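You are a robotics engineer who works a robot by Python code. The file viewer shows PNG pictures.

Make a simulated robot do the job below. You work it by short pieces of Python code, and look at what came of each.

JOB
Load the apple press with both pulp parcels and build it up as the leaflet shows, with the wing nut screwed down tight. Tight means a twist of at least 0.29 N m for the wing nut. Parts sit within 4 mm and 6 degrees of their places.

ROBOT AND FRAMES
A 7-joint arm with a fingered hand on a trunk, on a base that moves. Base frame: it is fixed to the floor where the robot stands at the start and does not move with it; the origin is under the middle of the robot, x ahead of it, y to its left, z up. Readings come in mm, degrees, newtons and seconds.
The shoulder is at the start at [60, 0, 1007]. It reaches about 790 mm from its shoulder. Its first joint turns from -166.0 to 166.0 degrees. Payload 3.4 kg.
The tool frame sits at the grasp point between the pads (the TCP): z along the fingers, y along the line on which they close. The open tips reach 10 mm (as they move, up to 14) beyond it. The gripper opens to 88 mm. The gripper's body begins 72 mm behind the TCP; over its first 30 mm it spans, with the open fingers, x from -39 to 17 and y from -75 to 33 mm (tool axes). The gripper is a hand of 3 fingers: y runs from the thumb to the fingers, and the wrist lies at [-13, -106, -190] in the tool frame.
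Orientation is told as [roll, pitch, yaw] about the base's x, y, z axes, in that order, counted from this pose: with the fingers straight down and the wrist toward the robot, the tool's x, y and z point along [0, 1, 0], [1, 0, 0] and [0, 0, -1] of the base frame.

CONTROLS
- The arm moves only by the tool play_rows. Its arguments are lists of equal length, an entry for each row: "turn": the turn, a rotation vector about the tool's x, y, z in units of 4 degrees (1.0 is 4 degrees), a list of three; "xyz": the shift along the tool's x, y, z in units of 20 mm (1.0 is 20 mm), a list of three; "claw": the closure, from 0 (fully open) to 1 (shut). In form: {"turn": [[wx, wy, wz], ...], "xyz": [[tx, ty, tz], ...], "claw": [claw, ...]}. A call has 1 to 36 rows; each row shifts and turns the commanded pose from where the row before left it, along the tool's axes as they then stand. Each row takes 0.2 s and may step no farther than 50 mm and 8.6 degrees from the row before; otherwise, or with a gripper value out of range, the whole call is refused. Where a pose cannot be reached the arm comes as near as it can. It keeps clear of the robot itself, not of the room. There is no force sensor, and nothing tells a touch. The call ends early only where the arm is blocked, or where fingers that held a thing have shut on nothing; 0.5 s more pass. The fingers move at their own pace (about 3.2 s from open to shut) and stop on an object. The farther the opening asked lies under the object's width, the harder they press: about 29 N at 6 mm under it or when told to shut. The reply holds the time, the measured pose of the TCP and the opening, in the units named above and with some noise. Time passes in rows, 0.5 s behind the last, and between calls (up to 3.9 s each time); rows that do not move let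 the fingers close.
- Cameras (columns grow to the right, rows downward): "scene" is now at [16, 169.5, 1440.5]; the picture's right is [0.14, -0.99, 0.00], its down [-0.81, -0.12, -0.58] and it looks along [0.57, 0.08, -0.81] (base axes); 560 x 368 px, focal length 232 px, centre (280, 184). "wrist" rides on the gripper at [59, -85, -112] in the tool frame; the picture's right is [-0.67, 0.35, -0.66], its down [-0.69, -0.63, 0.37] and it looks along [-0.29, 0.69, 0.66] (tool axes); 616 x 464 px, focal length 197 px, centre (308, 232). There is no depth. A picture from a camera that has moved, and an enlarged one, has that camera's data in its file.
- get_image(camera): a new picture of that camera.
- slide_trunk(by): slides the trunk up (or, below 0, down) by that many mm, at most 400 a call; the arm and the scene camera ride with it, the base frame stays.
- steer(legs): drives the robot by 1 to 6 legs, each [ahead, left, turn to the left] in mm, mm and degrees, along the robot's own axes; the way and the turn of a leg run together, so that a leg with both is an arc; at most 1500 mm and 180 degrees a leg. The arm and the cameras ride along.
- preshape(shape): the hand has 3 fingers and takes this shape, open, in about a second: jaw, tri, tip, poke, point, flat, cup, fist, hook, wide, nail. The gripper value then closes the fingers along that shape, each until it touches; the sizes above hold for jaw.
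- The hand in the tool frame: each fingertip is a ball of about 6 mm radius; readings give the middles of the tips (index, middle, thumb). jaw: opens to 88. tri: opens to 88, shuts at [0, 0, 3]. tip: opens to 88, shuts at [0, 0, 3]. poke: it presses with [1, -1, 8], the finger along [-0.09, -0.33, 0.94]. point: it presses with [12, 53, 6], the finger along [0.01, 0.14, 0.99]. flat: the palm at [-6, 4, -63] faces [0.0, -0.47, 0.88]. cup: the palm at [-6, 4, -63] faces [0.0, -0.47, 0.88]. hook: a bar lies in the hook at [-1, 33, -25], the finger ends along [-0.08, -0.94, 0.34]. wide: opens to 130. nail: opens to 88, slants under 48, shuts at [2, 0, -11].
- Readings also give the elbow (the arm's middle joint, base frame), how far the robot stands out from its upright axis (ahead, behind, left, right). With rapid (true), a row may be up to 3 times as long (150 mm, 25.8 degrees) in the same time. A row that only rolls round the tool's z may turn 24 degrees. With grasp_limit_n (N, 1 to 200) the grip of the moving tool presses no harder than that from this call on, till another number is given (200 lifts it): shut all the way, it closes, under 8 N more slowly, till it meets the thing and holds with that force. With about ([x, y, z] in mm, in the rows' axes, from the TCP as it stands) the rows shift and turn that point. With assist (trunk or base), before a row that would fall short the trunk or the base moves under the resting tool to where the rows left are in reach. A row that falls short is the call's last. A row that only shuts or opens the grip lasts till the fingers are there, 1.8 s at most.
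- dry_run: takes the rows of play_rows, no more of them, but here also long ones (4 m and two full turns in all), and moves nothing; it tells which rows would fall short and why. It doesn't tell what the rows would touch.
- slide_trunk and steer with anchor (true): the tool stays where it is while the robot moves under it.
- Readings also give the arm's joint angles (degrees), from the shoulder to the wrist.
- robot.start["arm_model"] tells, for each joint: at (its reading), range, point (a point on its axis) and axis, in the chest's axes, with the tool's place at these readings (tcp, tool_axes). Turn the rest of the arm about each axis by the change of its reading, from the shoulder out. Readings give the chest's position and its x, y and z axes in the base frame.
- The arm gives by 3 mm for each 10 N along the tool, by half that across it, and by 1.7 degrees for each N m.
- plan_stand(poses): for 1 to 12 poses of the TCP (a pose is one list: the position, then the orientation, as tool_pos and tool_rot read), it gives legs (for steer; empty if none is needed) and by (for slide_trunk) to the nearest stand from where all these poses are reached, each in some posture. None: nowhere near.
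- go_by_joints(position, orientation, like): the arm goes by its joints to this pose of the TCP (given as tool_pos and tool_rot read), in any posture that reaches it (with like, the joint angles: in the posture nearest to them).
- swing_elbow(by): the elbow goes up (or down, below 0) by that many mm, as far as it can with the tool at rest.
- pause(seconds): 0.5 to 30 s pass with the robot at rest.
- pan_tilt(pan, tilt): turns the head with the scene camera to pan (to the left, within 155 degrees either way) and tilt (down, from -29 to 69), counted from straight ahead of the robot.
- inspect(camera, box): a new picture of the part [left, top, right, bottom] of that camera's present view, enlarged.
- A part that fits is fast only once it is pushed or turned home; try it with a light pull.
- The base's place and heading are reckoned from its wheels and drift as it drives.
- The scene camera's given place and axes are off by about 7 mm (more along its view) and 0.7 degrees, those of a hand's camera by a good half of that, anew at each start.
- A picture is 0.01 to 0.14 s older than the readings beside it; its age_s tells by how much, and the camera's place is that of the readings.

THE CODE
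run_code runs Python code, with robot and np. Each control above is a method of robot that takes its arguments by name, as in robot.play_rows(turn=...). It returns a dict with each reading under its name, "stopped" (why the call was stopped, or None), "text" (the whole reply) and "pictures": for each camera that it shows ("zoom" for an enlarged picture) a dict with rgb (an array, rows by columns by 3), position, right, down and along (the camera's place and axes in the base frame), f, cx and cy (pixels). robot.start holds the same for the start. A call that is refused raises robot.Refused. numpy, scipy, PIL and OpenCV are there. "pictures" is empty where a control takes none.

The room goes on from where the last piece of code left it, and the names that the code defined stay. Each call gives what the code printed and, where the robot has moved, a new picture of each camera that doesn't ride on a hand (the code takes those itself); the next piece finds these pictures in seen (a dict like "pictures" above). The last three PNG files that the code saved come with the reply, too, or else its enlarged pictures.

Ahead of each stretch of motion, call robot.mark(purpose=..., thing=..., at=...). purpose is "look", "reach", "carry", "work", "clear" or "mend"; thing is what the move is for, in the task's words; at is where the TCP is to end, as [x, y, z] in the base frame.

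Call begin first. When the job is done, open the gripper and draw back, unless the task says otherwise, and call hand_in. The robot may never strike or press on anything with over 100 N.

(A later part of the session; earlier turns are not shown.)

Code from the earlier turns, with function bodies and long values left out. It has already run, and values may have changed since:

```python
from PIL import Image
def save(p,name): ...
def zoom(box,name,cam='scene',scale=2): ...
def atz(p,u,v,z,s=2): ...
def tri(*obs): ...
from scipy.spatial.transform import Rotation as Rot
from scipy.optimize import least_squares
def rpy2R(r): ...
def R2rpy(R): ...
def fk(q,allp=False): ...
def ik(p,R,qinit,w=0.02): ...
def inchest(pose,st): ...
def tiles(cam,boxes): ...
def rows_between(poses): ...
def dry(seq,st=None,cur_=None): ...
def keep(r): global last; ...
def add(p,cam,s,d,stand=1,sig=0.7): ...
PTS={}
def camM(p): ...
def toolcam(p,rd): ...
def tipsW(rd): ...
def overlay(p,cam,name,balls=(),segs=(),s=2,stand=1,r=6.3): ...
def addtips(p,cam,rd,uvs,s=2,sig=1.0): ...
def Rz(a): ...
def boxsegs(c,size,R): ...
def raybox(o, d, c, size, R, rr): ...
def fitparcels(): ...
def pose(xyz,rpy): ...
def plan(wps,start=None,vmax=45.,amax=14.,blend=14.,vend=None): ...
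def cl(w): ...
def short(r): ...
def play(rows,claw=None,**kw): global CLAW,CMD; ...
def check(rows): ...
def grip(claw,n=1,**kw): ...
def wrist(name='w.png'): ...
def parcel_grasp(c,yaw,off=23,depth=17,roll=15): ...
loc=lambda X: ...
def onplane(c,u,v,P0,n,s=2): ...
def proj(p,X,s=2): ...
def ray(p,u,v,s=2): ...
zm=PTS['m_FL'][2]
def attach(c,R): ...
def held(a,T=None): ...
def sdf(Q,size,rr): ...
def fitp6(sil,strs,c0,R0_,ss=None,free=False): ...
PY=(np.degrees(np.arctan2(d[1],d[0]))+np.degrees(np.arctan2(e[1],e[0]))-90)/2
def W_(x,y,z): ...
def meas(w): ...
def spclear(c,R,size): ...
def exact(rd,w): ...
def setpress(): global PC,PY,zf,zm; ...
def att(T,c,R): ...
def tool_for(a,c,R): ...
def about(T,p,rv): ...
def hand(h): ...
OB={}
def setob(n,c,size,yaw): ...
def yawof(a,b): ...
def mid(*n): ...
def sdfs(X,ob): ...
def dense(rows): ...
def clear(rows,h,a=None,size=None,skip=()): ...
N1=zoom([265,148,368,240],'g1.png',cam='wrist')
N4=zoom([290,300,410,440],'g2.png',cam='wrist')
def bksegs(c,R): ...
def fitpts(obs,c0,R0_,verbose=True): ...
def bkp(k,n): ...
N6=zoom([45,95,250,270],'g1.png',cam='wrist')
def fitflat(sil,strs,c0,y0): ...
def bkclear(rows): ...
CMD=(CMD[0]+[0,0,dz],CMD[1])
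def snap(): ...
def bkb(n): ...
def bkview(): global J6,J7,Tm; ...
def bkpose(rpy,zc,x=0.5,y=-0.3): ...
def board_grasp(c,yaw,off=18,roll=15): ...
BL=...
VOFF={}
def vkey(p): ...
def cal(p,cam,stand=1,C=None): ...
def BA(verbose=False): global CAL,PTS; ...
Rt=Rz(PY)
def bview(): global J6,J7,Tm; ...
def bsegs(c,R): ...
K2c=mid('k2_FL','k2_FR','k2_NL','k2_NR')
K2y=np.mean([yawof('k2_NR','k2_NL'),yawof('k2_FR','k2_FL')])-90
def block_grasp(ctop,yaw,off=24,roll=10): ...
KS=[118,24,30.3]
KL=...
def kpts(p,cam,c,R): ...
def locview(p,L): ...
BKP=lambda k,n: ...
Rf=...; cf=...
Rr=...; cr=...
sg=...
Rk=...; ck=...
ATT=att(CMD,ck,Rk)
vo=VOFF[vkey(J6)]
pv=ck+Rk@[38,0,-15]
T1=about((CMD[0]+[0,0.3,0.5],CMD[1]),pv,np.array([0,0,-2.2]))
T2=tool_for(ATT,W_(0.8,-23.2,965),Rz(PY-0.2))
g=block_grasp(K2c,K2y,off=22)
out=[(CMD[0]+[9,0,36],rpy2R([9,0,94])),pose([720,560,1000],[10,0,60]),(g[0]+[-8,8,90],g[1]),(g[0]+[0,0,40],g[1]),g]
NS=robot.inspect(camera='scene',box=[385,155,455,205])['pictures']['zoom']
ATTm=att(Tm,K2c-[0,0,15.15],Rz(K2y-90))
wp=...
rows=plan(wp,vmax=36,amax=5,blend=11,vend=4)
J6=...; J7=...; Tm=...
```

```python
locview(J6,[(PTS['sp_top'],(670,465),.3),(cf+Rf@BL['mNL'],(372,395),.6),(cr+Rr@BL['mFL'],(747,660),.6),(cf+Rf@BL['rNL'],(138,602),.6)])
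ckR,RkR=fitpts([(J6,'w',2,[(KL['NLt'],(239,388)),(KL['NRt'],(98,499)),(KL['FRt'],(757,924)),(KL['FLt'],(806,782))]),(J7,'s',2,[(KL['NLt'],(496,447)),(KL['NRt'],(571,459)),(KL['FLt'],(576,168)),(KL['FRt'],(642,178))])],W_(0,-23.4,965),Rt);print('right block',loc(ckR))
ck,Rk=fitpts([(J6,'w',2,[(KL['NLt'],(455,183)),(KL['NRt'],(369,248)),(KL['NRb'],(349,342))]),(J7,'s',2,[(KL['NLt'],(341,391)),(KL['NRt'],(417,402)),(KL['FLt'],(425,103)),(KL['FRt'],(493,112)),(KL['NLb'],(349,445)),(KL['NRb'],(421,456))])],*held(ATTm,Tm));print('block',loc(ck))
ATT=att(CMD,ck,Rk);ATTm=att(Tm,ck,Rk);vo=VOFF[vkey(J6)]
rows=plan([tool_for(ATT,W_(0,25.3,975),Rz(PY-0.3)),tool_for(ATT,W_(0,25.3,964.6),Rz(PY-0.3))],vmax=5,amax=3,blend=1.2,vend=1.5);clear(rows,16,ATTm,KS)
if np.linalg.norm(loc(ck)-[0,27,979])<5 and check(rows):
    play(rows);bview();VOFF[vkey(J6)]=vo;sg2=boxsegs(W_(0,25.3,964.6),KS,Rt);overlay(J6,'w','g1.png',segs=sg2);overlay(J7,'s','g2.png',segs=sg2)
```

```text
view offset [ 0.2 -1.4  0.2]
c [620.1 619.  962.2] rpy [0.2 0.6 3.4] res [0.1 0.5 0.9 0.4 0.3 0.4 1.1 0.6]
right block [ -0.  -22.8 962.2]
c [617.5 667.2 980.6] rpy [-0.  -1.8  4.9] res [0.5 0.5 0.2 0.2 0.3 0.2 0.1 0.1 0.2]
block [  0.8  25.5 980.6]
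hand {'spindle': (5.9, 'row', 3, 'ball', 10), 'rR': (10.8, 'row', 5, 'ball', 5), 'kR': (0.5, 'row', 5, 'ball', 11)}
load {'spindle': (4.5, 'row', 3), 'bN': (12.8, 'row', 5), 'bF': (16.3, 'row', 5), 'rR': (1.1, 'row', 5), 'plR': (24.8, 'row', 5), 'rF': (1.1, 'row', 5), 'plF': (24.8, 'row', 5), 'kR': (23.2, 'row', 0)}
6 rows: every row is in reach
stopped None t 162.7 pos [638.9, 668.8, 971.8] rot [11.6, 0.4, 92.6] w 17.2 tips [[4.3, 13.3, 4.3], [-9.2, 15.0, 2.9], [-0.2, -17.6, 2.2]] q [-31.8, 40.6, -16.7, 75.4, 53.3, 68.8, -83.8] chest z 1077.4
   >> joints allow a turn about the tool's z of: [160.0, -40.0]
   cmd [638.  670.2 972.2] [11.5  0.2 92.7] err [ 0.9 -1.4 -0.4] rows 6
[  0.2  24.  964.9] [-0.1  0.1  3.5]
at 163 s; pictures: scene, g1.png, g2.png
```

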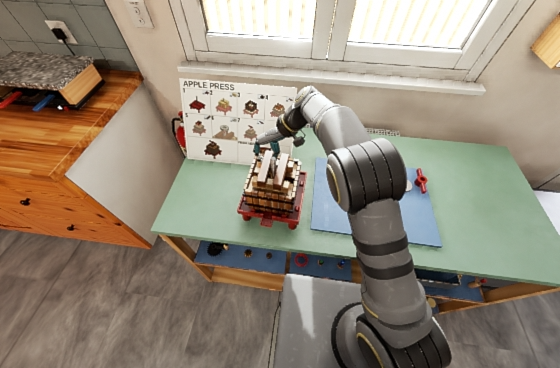

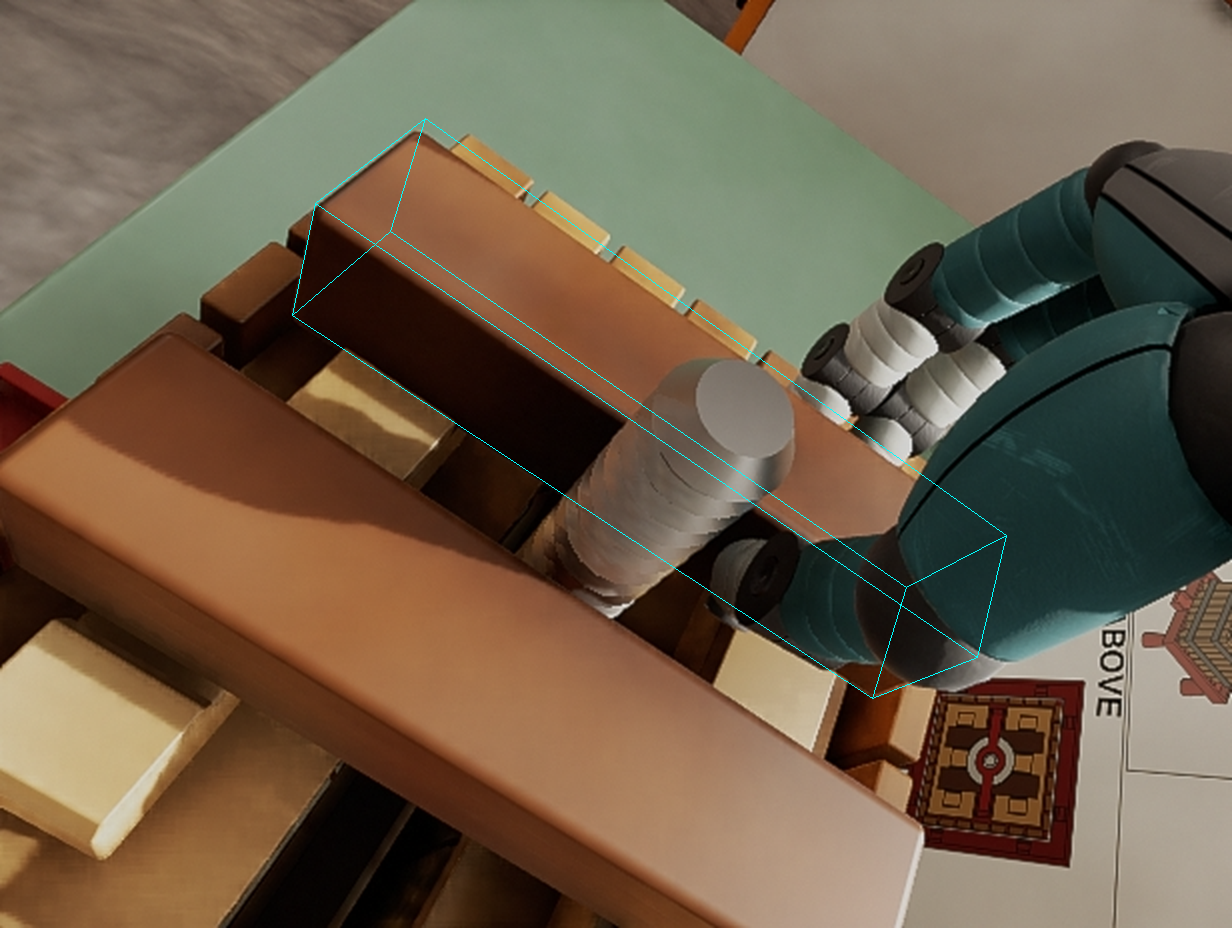

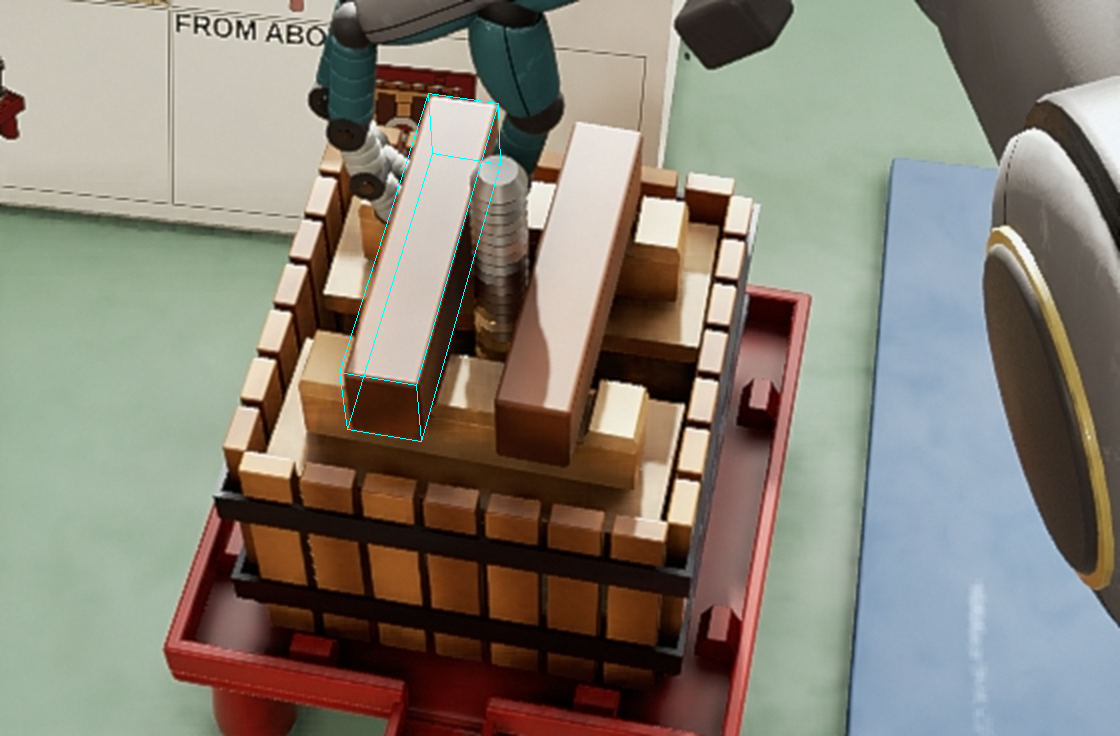

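```python
def fitcirc(obs,c0,r0,tilt=False):
    def f(x):
        res=[];n=np.array([x[4],x[5],1.]) if tilt else np.array([0,0,1.])
        for p,cam,s,uvs in obs:
            cc=cal(p,cam)
            for u,v in uvs: res.append(np.linalg.norm(onplane(cc,u,v,x[:3],n,s)-x[:3])-x[3])
        return np.r_[res,x[4:]*1e-3]
    s=least_squares(f,np.r_[c0,r0,0,0]);print(s.x[:4],np.degrees(s.x[4:]),'rms',s.fun.std().round(2));return s.x
wa=fitcirc([(N6,'w',2,[(149,698),(390,531),(615,692),(372,858),(215,587),(552,585),(540,810),(215,806)]),(N4,'w',2,[(492,190),(530,262),(598,308),(640,265),(645,215)]),(N1,'w',2,[(417,680),(450,597),(530,566),(640,592),(715,650)])],[810,200,802],27)
wi=fitcirc([(N6,'w',2,[(307,693),(402,628),(489,690),(395,755)]),(N4,'w',2,[(543,175),(578,212),(596,187)]),(N1,'w',2,[(538,715),(585,668),(640,686)])],[810,200,802],10)
nu=fitcirc([(N6,'w',2,[(451,325),(565,250),(710,362),(600,439)]),(N4,'w',2,[(678,412),(648,490),(735,672),(771,590)]),(N1,'w',2,[(567,295),(625,244),(780,385),(730,429)])],PTS['nut'],18)
ni=fitcirc([(N6,'w',2,[(516,335),(578,293),(653,351),(594,393)]),(N4,'w',2,[(696,467),(679,505),(726,606),(744,565)]),(N1,'w',2,[(622,308),(652,283),(734,357),(706,380)])],PTS['nut'],9)
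c=cal(N6,'w');a=atz(c,283,100,nu[2]-2);b=atz(c,847,562,nu[2]-2);print(a,b,np.linalg.norm(a-b),np.degrees(np.arctan2(*(a-b)[1::-1])))
print('wing width',atz(c,507,250,nu[2]-2)-atz(c,462,290,nu[2]-2))
c=cal(N1,'w');NY=np.degrees(np.arctan2(*(a-b)[1::-1]));nn=Rz(NY)[:,1]
print([onplane(c,u,v,nu[:3]+5.5*nn,nn)-nu[:3] for u,v in[(312,218),(400,284),(500,355),(368,112)]],zm)
Image.fromarray(NS['rgb']).resize((1120,736),Image.LANCZOS).save('g1.png')
```

```text
[803.8 195.2 803.5  28.5] [0. 0.] rms 0.31
[803.9 195.4 803.9  11.2] [0. 0.] rms 0.17
[833.4 136.1 819.2  17.9] [0. 0.] rms 0.22
[833.3 136.  819.7   9.5] [0. 0.] rms 0.09
[886.8 142.2 817.2] [778.9 130.  817.2] 108.65015443937823 6.47184122387675
wing width [  3.1 -10.2   0. ]
[array([ 51.9,  11.4, -17.1]), array([ 36.3,   9.6, -17.4]), array([ 18.6,   7.6, -17.1]), array([51.7, 11.4,  2.5])] 790.6688717173877
at 163 s; pictures: g1.png
```

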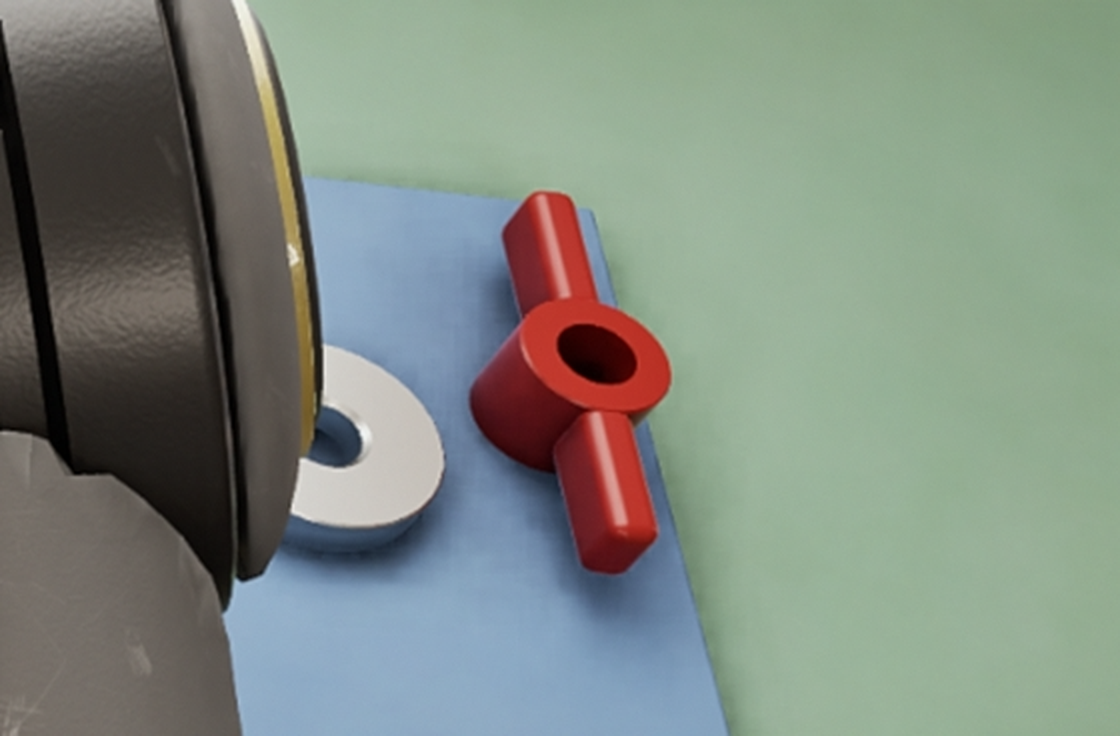

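```python
setob('kL',W_(0,25,964.3),KS,PY);setob('kR',W_(0,-23,964),KS,PY)
NUc=np.r_[(nu[:2]+ni[:2])/2,819.4];setob('nut',NUc-[0,0,14],[36,36,29],NY);setob('wing',NUc-[0,0,9],[110,12,18],NY)
WAc=np.r_[wa[:2],803.6]
Rw=rpy2R([0,0,35]);g=(np.r_[WAc[:2],802.2]+Rw[:,0]*1.1,Rw)
rel=(CMD[0]+[0,1.0,-0.8],CMD[1]);c=CMD;CMD=rel
out=[(CMD[0]+[8,0,38],CMD[1]),pose([672,650,1040],[9,0,88]),pose([745,440,1000],[4,0,60]),(g[0]+[-3,12,70],g[1]),(g[0]+[0,0,30],g[1]),g]
rows=plan(out,blend=10,amax=8,vend=4);clear(rows[:5],21);clear(rows[5:],42);CMD=c
if check(rows):
    play([rel]);robot.mark(purpose='clear',thing='second block',at=out[0][0].tolist())
    grip(cl(30),1)
    robot.mark(purpose='reach',thing='washer',at=g[0].tolist())
    play(rows,[cl(30)]*5+[cl(72)]*(len(rows)-5))
    def circ(c,r,R=np.eye(3)): t=np.linspace(0,2*np.pi,60);return [c+R@[r*np.cos(a),r*np.sin(a),0] for a in t]
    W9=robot.inspect(camera='wrist',box=[190,170,400,360])['pictures']['zoom'];Tm=meas(W9);print(Tm[0],R2rpy(Tm[1]));overlay(W9,'w','w.png',segs=[circ(WAc,28.5),circ(WAc,11.2)])
    JR=robot.inspect(camera='scene',box=[235,140,325,220])['pictures']['zoom'];overlay(JR,'s','g2.png',segs=sg+sg2)
```

```text
hand {'spindle': (5.9, 'row', 0, 'ball', 10), 'bL': (29.0, 'row', 0, 'ball', 5), 'rR': (11.9, 'row', 0, 'ball', 5), 'kR': (1.0, 'row', 0, 'ball', 11), 'kL': (-1.1, 'row', 0, 'ball', 10)}
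hand {'mat': (0.8, 'row', 17, 'ball', 10), 'rR': (29.6, 'row', 0, 'ball', 5), 'kR': (5.0, 'row', 0, 'ball', 10), 'kL': (0.4, 'row', 0, 'ball', 5), 'wing': (28.4, 'row', 17, 'ball', 11)}
23 rows: every row is in reach
stopped None t 163.2 pos [640.4, 672.1, 970.6] rot [11.6, 0.4, 92.6] w 17.2 tips [[4.3, 13.3, 4.3], [-9.2, 15.0, 2.9], [-0.2, -17.6, 2.2]] q [-31.8, 40.9, -16.6, 75.1, 53.3, 68.8, -83.7] chest z 1077.4
   >> joints allow a turn about the tool's z of: [160.0, -40.0]
   cmd [638.  671.2 971.4] [11.5  0.2 92.7] err [ 2.4  0.9 -0.8] rows 1
stopped None t 164.4 pos [640.4, 672.1, 971.0] rot [11.6, 0.4, 92.6] w 27.6 tips [[4.5, 21.7, 3.6], [-9.4, 20.0, 2.5], [0.4, -22.9, 2.4]] q [-31.8, 40.9, -16.6, 75.0, 53.3, 68.8, -83.6] chest z 1077.4
   >> joints allow a turn about the tool's z of: [160.0, -40.0]
   cmd [638.  671.2 971.4] [11.5  0.2 92.7] err [ 2.4  0.9 -0.4] rows 1
stopped None t 169.5 pos [804.5, 194.6, 801.9] rot [-0.1, -0.1, 35.0] w 72.6 tips [[5.0, 41.5, 3.5], [-8.4, 42.4, 2.1], [0.0, -41.6, 3.6]] q [16.9, 65.6, -25.7, 67.9, 76.7, 52.5, -104.2] chest z 1075.9
   >> joints allow a turn about the tool's z of: [60.0, -30.0]
   cmd [803.2 196.1 802.2] [ 0.  0. 35.] err [ 1.3 -1.5 -0.3] rows 23
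[802.6 194.5 800.8] [-0.   0.1 34.9]
at 169 s; pictures: scene, w.png, g2.png
```

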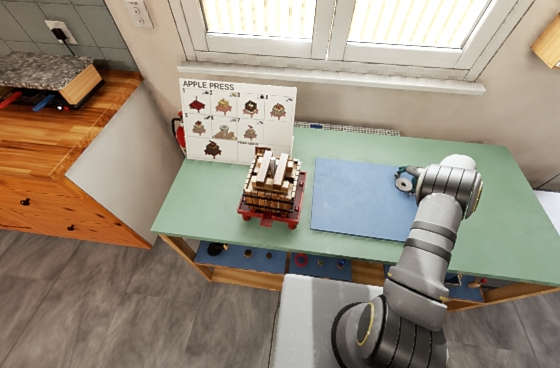

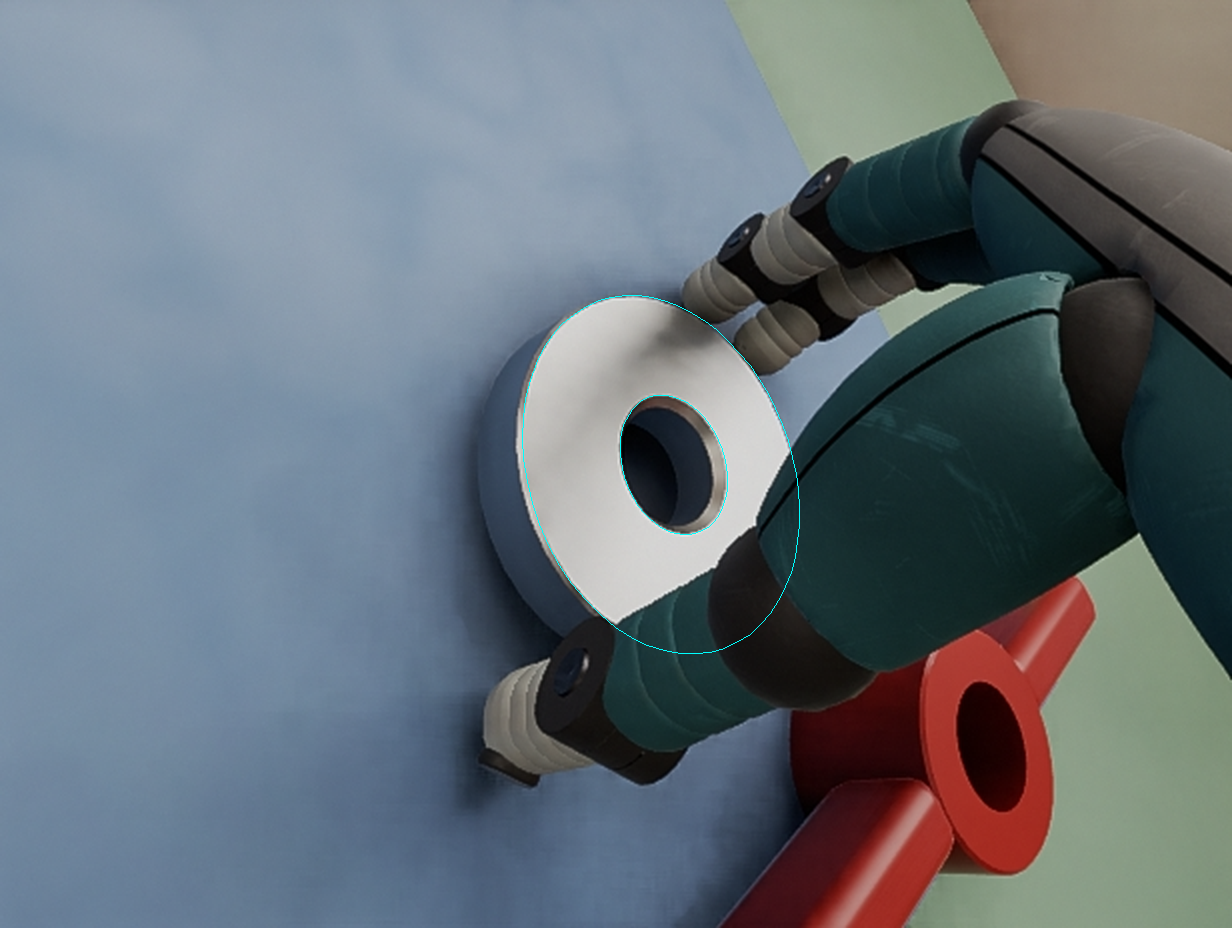

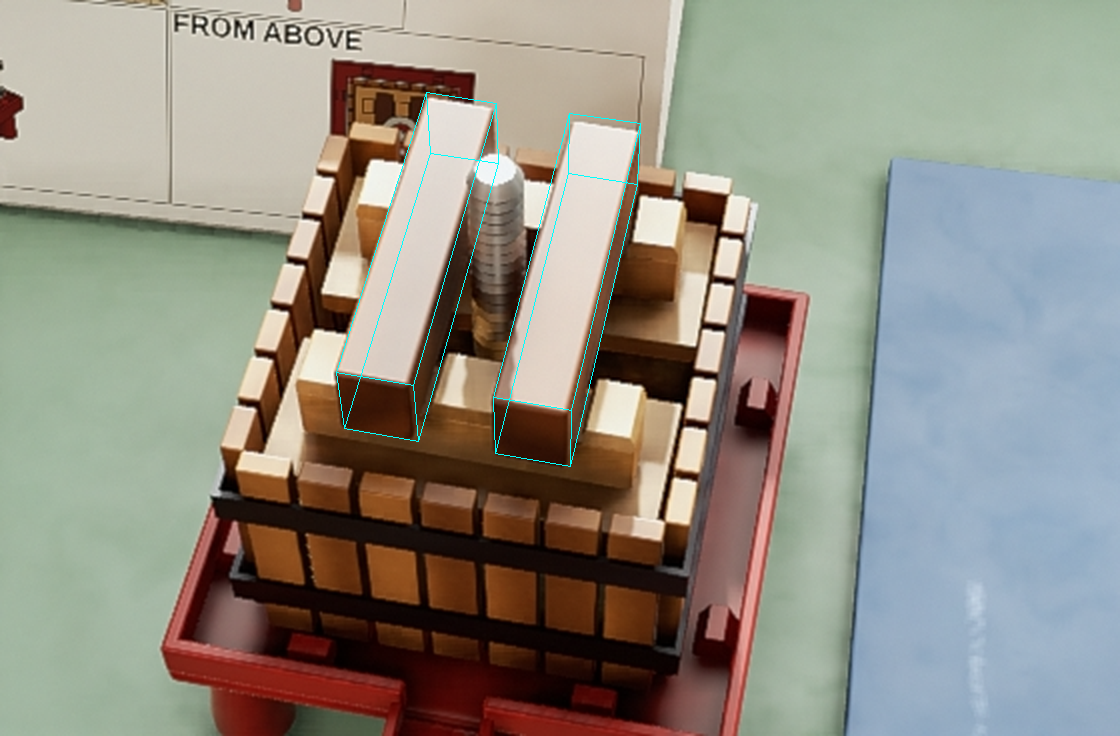

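```python
ATTm=att(Tm,WAc,np.eye(3));SP=PTS['sp_top']
hov=tool_for(ATTm,SP+[0,0,22],Rz(10))
wp=[(CMD[0]+[0,0,60],CMD[1]),(hov[0]+[45,-110,28],hov[1]),(hov[0]+[3,-8,25],hov[1]),hov]
rows=plan(wp,vmax=36,amax=4,blend=12,vend=4);clear(rows,32,att(Tm,WAc-[0,0,6.5],np.eye(3)),[58,58,13],skip=['mat'])
if check(rows+plan([(hov[0]-[0,0,45],hov[1])],start=rows[-1])):
    grip(1.0,3)
    robot.mark(purpose='carry',thing='washer',at=(hov[0]-[0,0,45]).tolist())
    play(rows)
    J6=zoom([170,170,400,380],'g1.png',cam='wrist');J7=zoom([235,125,315,200],'g2.png');Tm=meas(J6);print(Tm[0],R2rpy(Tm[1]),loc(held(ATTm,Tm)[0]))
    print(proj(cal(J6,'w'),held(ATTm,Tm)[0]),proj(cal(J7,'s'),held(ATTm,Tm)[0]));kpts(J6,'w',ckR,RkR)
```

```text
hand {'spindle': (18.9, 'row', 24, 'ball', 0)}
load {'spindle': (8.7, 'row', 24), 'nut': (13.7, 'row', 0), 'wing': (25.7, 'row', 0)}
29 rows: every row is in reach
stopped None t 171.4 pos [804.4, 194.7, 801.8] rot [-0.1, -0.1, 35.0] w 51.0 tips [[5.2, 29.7, 3.0], [-10.0, 28.9, 3.0], [-0.1, -32.9, 3.0]] q [16.9, 65.6, -25.7, 67.9, 76.8, 52.5, -104.3] chest z 1075.9
   >> joints allow a turn about the tool's z of: [60.0, -30.0]
   cmd [803.2 196.1 802.2] [ 0.  0. 35.] err [ 1.2 -1.4 -0.4] rows 3
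stopped None t 177.7 pos [618.5, 640.1, 1035.6] rot [0.0, 0.2, 44.8] w 50.9 tips [[5.4, 30.2, 3.6], [-10.1, 30.2, 4.3], [-0.1, -32.9, 3.0]] q [-50.0, 8.3, -21.6, 108.1, 16.1, 28.5, -19.3] chest z 1076.4
   >> joints allow a turn about the tool's z of: [0.0, -120.0]
   cmd [ 617.3  640.9 1034.4] [-0.   0.1 44.9] err [ 1.2 -0.8  1.2] rows 25
[ 618.6  640.6 1034.3] [ 0.1  0.3 44.7] [   1.2   -0.2 1037.1]
[714.5 419.1] [544.  271.6]
{'NLt': (252, 623), 'NLb': (204, 639), 'NRt': (272, 769), 'NRb': (219, 768), 'FLt': (731, 488), 'FLb': (661, 509), 'FRt': (755, 577), 'FRb': (682, 591)}
at 178 s; pictures: scene, g1.png, g2.png
```

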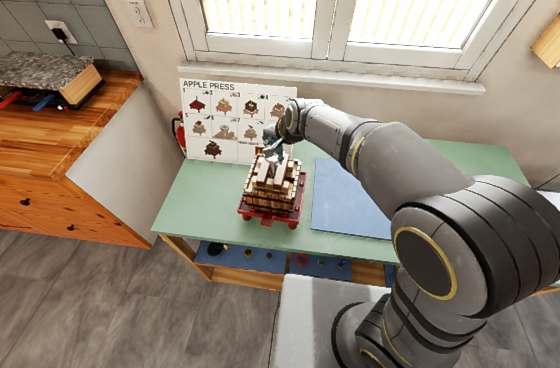

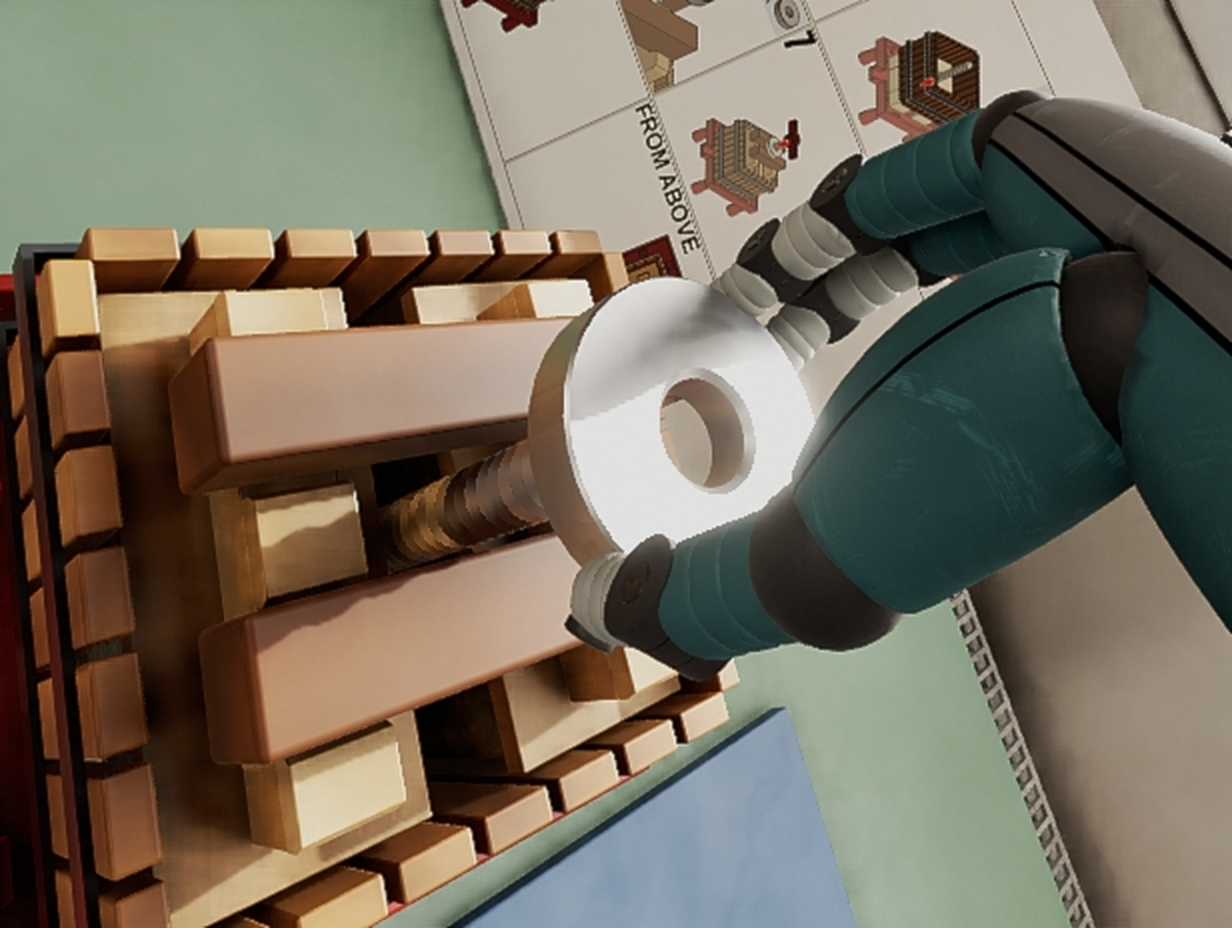

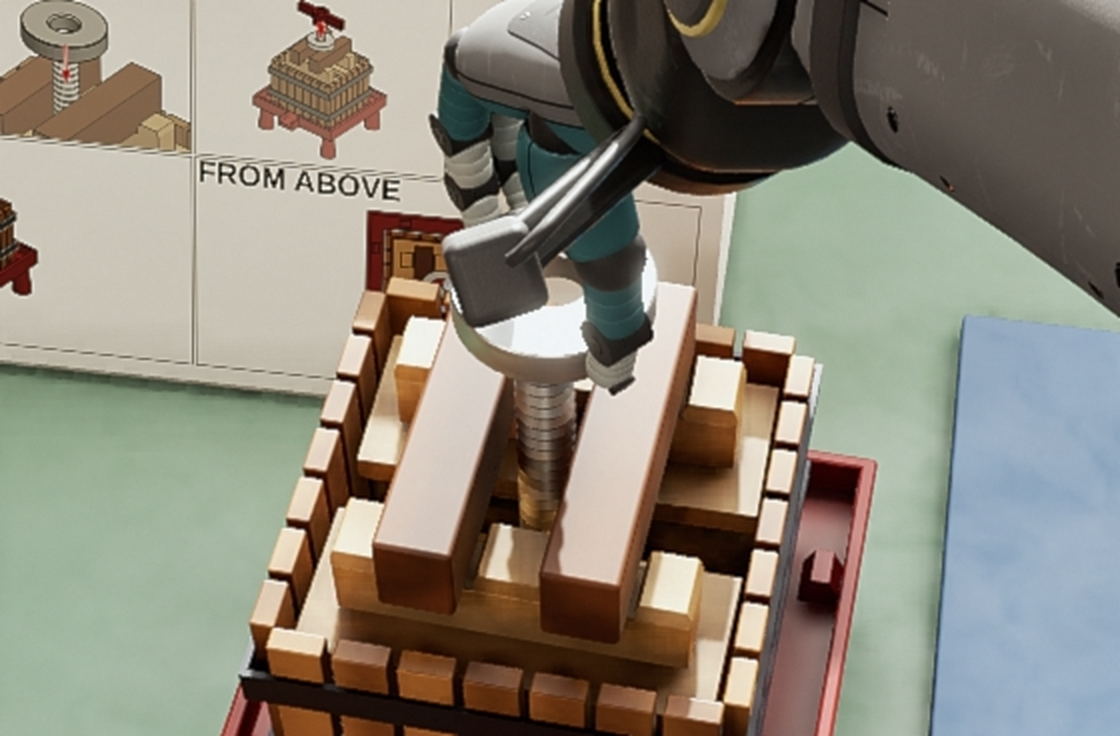

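```python
def fitrings(obs,c0,tsig=5):
    def f(x):
        res=[];R=Rot.from_rotvec(np.radians([x[3],x[4],0])).as_matrix();n=R[:,2]
        for p,cam,r,dz,uvs in obs:
            cc=cal(p,cam);c=x[:3]+n*dz
            for u,v in uvs: res.append((np.linalg.norm(onplane(cc,u,v,c,n)-c)-r)/(.25 if cam=='w' else .6))
        return np.r_[res,x[3:]/tsig]
    s=least_squares(f,np.r_[c0,0,0]);print('ring',s.x[:3],'local',loc(s.x[:3]),'tilt',s.x[3:],'rms',s.fun.std().round(2));return s.x[:3],Rot.from_rotvec(np.radians([s.x[3],s.x[4],0])).as_matrix()
locview(J6,[(cf+Rf@BL['mNL'],(254,501),.5),(cf+Rf@BL['mFL'],(351,483),.5),(cf+Rf@BL['rNR'],(303,842),.5),(cf+Rf@BL['rFR'],(405,799),.5),(cr+Rr@BL['lFL'],(586,279),.5),(cf+Rf@BL['lNL'],(225,292),.5),(BKP('h','NL'),(19,244),.6)])
cw_,Rw_=fitrings([(J6,'w',11.2,0,[(661,415),(700,369),(754,437),(718,492)]),(J6,'w',28.5,0,[(566,390),(587,325),(668,278),(745,315),(800,385),(585,488)]),(J7,'s',28.5,0,[(545,358),(490,344),(657,270)]),(J7,'s',11.2,0,[(552,307)])],held(ATTm,Tm)[0])
print(SP)
```

```text
view offset [ 0.1 -1.4  0.8]
ring [ 619.   638.8 1036.4] local [   0.3   -2.9 1036.4] tilt [-2.9  0.4] rms 1.42
[ 618.4  641.9 1015.2]
at 178 s; pictures: none, as the robot has not moved
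```

```python
Rw_=Rot.from_rotvec(np.radians([-2.2,0.3,0])).as_matrix()
ATT=att(CMD,cw_,Rw_);ATTm=att(Tm,cw_,Rw_);vo=VOFF[vkey(J6)]
rows=plan([tool_for(ATT,np.r_[SP[:2],1031],np.eye(3)),tool_for(ATT,np.r_[SP[:2],992.3],np.eye(3))],vmax=7,amax=2.5,blend=1,vend=1.5)
if check(rows):
    play(rows);J6=robot.inspect(camera='wrist',box=[170,170,400,380])['pictures']['zoom'];J7=robot.inspect(camera='scene',box=[240,135,310,200])['pictures']['zoom'];Tm=meas(J6);VOFF[vkey(J6)]=vo
    c,R=held(ATTm,Tm);print(loc(c));s_=[circ(np.r_[SP[:2],992],28.5),circ(np.r_[SP[:2],992],11.2)];overlay(J6,'w','g1.png',segs=s_);overlay(J7,'s','g2.png',segs=s_)
```

```text
10 rows: every row is in reach
stopped None t 180.1 pos [618.6, 643.3, 991.3] rot [1.2, -1.7, 44.8] w 50.9 tips [[5.4, 30.2, 3.6], [-10.1, 30.2, 4.3], [-0.1, -32.9, 3.0]] q [-45.0, 11.6, -16.8, 113.3, 28.5, 19.3, -31.1] chest z 1076.4
   >> joints allow a turn about the tool's z of: [0.0, -130.0]
   cmd [616.7 644.  990.3] [ 1.3 -1.7 44.9] err [ 1.9 -0.7  1. ] rows 10
[  0.    0.4 993.3]
at 180 s; pictures: scene, g1.png, g2.png
```

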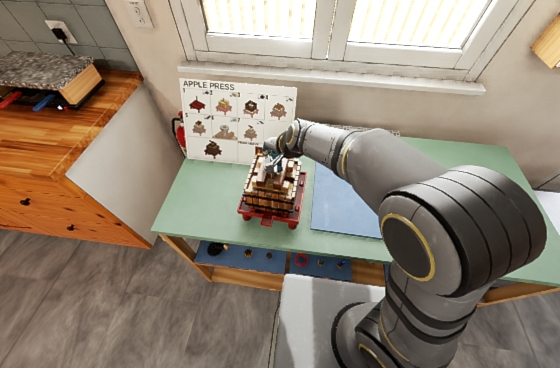

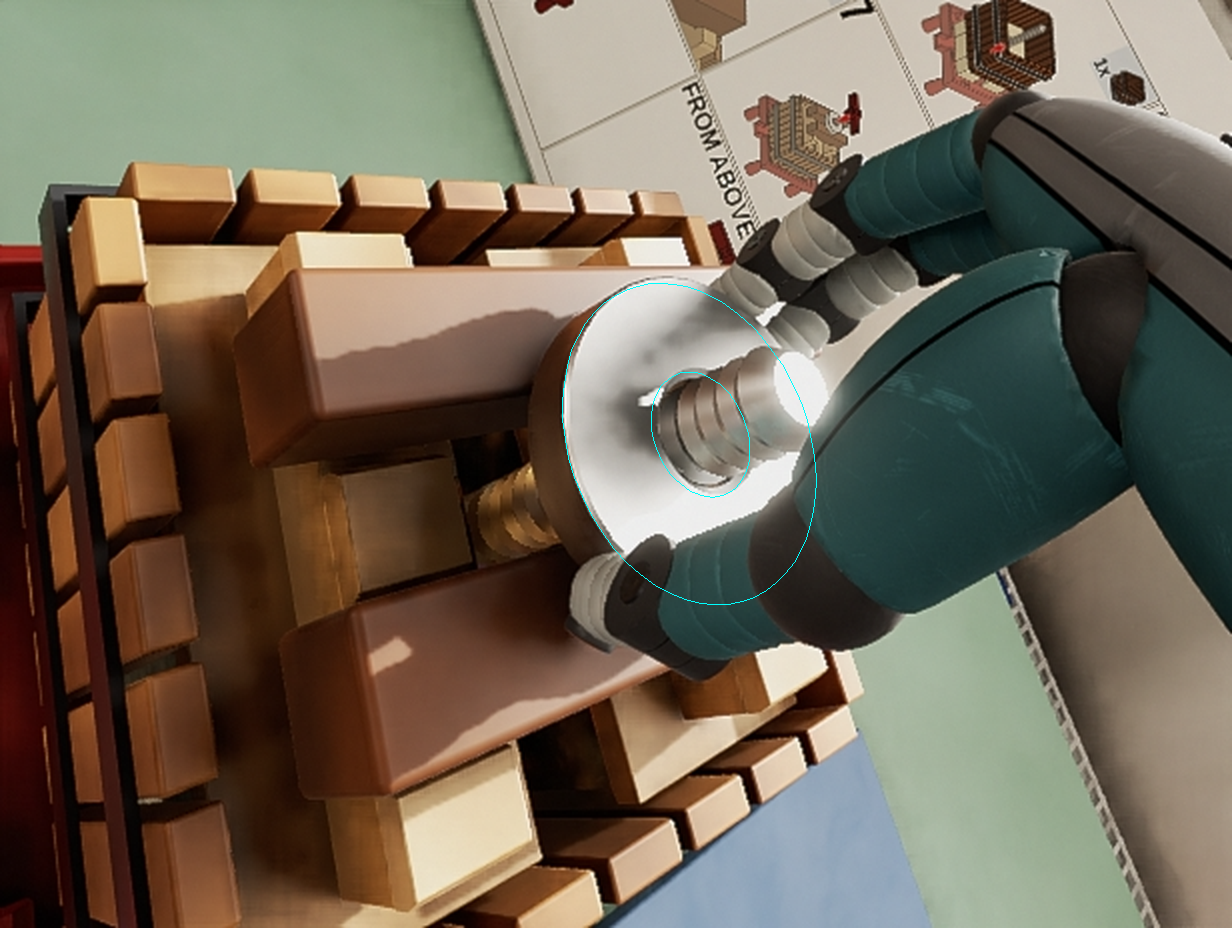

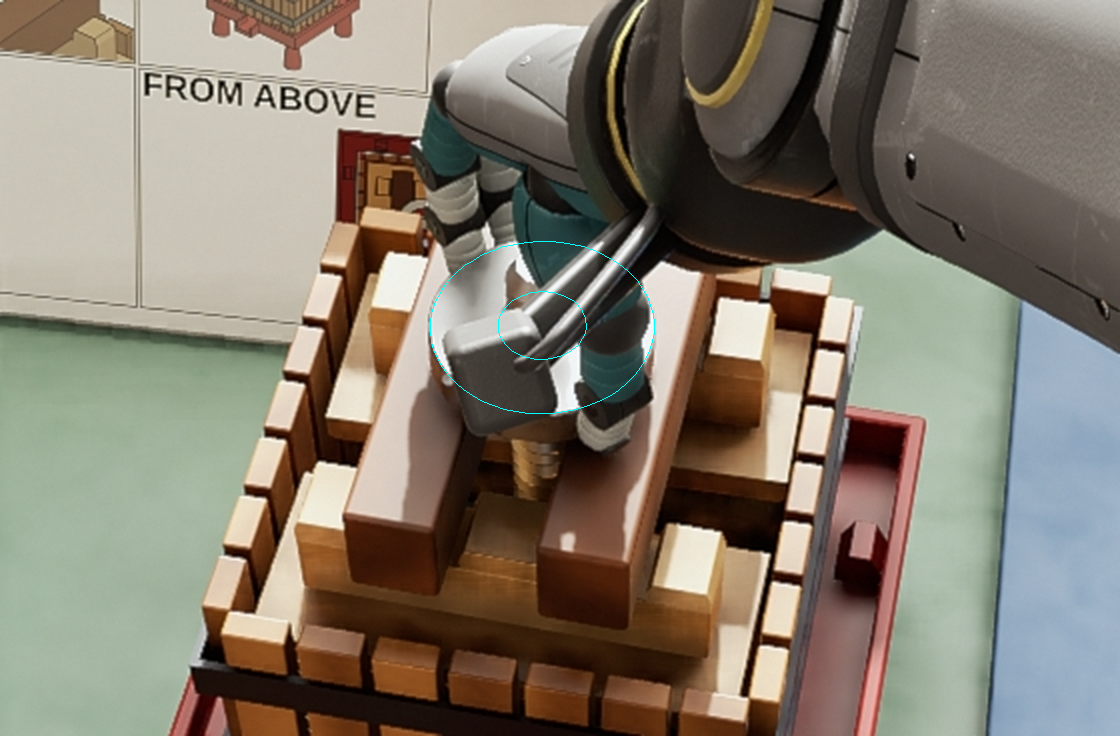

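```python
setob('washer',np.r_[SP[:2],985.5],[50,50,13],45)
Rn=rpy2R([0,0,NY-90]);g=(NUc+[0,0,-7.5]+Rn[:,0]*1.1,Rn)
out=[(CMD[0]+[0,0,42],CMD[1]),pose([650,560,1040],[0,0,28]),(g[0]+[-12,25,85],g[1]),(g[0]+[0,0,35],g[1]),g]
rows=plan(out,blend=10,amax=8,vend=5);clear(rows[:5],39);clear(rows[5:],32)
def nutpose(yaw,ztop,a=None):
    R=rpy2R([0,0,yaw]);return (np.r_[SP[:2],ztop-7.5]+R[:,0]*1.1,R)
nx=plan([(g[0]+[0,0,60],g[1]),pose([720,400,1030],[0,0,20]),nutpose(130,1075),nutpose(130,1040)],start=g)+[nutpose(y,1038) for y in range(120,-81,-20)]
if check(rows+nx):
    robot.mark(purpose='clear',thing='washer',at=out[0][0].tolist())
    grip(cl(66),1)
    robot.mark(purpose='reach',thing='wing nut',at=g[0].tolist())
    play(rows,[cl(66)]*5+[cl(52)]*(len(rows)-5))
    W9=robot.inspect(camera='wrist',box=[190,170,400,360])['pictures']['zoom'];Tm=meas(W9);print(Tm[0],R2rpy(Tm[1]));overlay(W9,'w','w.png',segs=[circ(NUc,17.9),circ(NUc,9.5)])
    JR=robot.inspect(camera='scene',box=[240,140,310,200])['pictures']['zoom'];overlay(JR,'s','g2.png',segs=s_)
```

```text
hand {'spindle': (19.5, 'row', 0, 'ball', 12), 'kR': (2.0, 'row', 0, 'ball', 10), 'kL': (4.3, 'row', 0, 'ball', 5), 'washer': (6.6, 'row', 0, 'ball', 10)}
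hand {'spindle': (17.6, 'row', 0, 'ball', 0), 'mat': (10.5, 'row', 21, 'ball', 10), 'kR': (18.1, 'row', 0, 'ball', 5), 'kL': (25.1, 'row', 0, 'ball', 0), 'nut': (7.0, 'row', 21, 'ball', 10), 'wing': (19.0, 'row', 21, 'ball', 10), 'washer': (5.6, 'row', 0, 'ball', 0)}
71 rows: every row is in reach
stopped None t 181.3 pos [617.8, 641.7, 991.3] rot [1.2, -1.7, 44.7] w 69.3 tips [[4.8, 37.5, 4.4], [-9.9, 38.9, 3.8], [0.2, -40.2, 3.5]] q [-44.9, 11.5, -16.7, 113.5, 28.7, 19.2, -31.3] chest z 1076.4
   >> joints allow a turn about the tool's z of: [0.0, -130.0]
   cmd [616.7 644.  990.3] [ 1.3 -1.7 44.9] err [ 1.1 -2.3  1. ] rows 1
stopped None t 187.8 pos [836.0, 135.0, 814.3] rot [-0.2, -0.1, -83.7] w 52.9 tips [[4.6, 31.9, 3.7], [-9.6, 32.1, 3.0], [0.2, -32.3, 2.7]] q [1.7, 82.3, -46.3, 40.4, 10.8, 56.0, 77.8] chest z 1076.5
   >> joints allow a turn about the tool's z of: [0.0, -120.0]
   cmd [834.5 136.1 811.9] [  0.    0.  -83.5] err [ 1.5 -1.1  2.4] rows 27
[835.1 133.9 812.4] [ -0.2  -0.1 -83.6]
at 188 s; pictures: scene, w.png, g2.png
```

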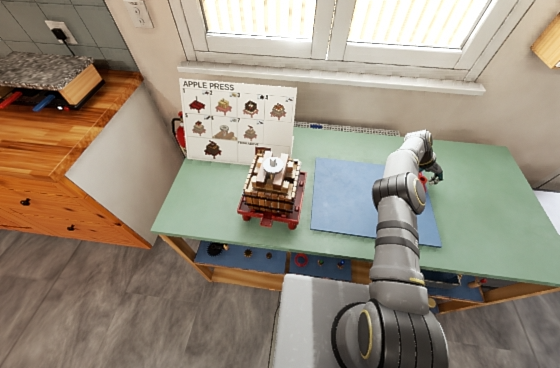

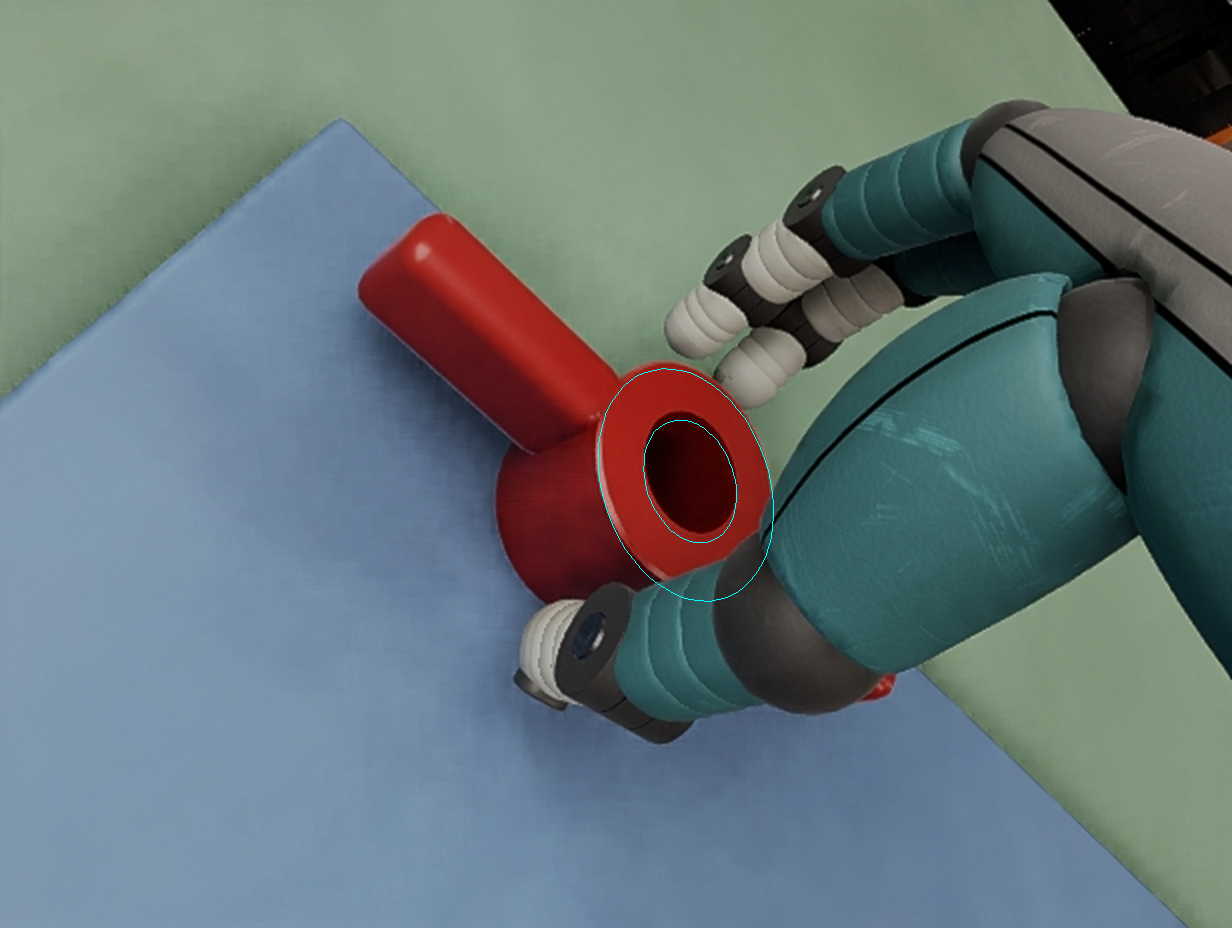

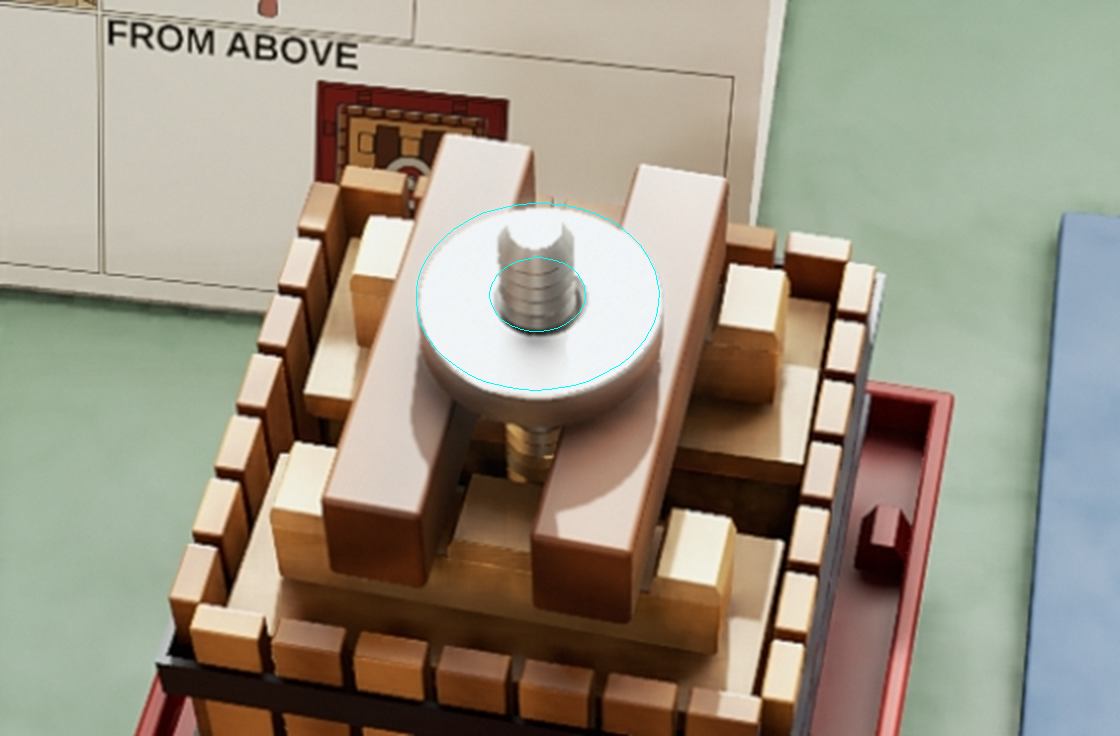

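```python
for n in('nut','wing'): OB.pop(n)
ATTm=att(Tm,NUc,Rz(NY))
hov=tool_for(ATTm,np.r_[SP[:2],1055],Rz(125+90))
wp=[(CMD[0]+[0,0,55],CMD[1]),pose([740,380,1010],[0,0,15]),(hov[0]+[6,-14,18],rpy2R([0,0,118])),hov]
rows=plan(wp,vmax=42,amax=5,blend=12,vend=4);clear(rows,22,att(Tm,NUc-[0,0,14.4],Rz(NY)),[110,36,29],skip=['mat'])
if check(rows+[nutpose(y,1038) for y in range(120,-81,-20)]):
    grip(1.0,3,grasp_limit_n=18)
    robot.mark(purpose='carry',thing='wing nut',at=(hov[0]-[0,0,17]).tolist())
    play(rows)
    J6=zoom([190,170,400,360],'g1.png',cam='wrist');J7=zoom([235,125,315,190],'g2.png');Tm=meas(J6);print(Tm[0],R2rpy(Tm[1]),loc(held(ATTm,Tm)[0]))
    print(proj(cal(J6,'w'),held(ATTm,Tm)[0]),proj(cal(J7,'s'),held(ATTm,Tm)[0]),proj(cal(J6,'w'),SP),proj(cal(J7,'s'),SP))
```

```text
hand {'spindle': (24.0, 'row', 38, 'ball', 10)}
load {'spindle': (10.6, 'row', 38)}
50 rows: every row is in reach
stopped None t 189.8 pos [836.0, 135.1, 814.1] rot [-0.3, -0.1, -83.7] w 24.7 tips [[4.4, 17.7, 4.4], [-8.8, 19.3, 3.3], [-0.5, -22.6, 3.5]] q [1.7, 82.3, -46.3, 40.4, 10.8, 56.0, 77.8] chest z 1076.5
   >> joints allow a turn about the tool's z of: [0.0, -120.0]
   cmd [834.5 136.1 811.9] [  0.    0.  -83.5] err [ 1.5 -1.   2.2] rows 3
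stopped None t 198.0 pos [620.4, 634.8, 1057.4] rot [-0.1, -0.2, 121.2] w 24.6 tips [[4.4, 17.4, 2.7], [-9.0, 18.0, 2.9], [0.4, -23.7, 2.9]] q [-0.3, 33.4, 29.1, 72.0, 22.1, 78.0, -93.3] chest z 1077.3
   >> joints allow a turn about the tool's z of: [210.0, -40.0]
   cmd [ 619.   635.5 1057.3] [ -0.1  -0.1 121.3] err [ 1.4 -0.7  0.1] rows 36
stopped None t 199.0 pos [618.1, 642.4, 1048.4] rot [0.1, 0.0, 124.7] w 24.7 tips [[4.4, 17.4, 2.7], [-9.0, 18.0, 2.9], [0.4, -23.7, 2.9]] q [-1.6, 35.8, 29.4, 70.3, 20.7, 79.0, -95.1] chest z 1077.3
   >> joints allow a turn about the tool's z of: [80.0, -40.0]
   cmd [ 615.9  642.9 1048. ] [ -0.2  -0.1 124.9] err [ 2.2 -0.5  0.4] rows 3
[ 617.4  642.2 1047.5] [  0.1   0.  124.6] [   1.4   -0.6 1054.4]
[691.9 480. ] [541.6 265.4] [546.6 524.9] [540.1 380.5]
at 199 s; pictures: scene, g1.png, g2.png
```

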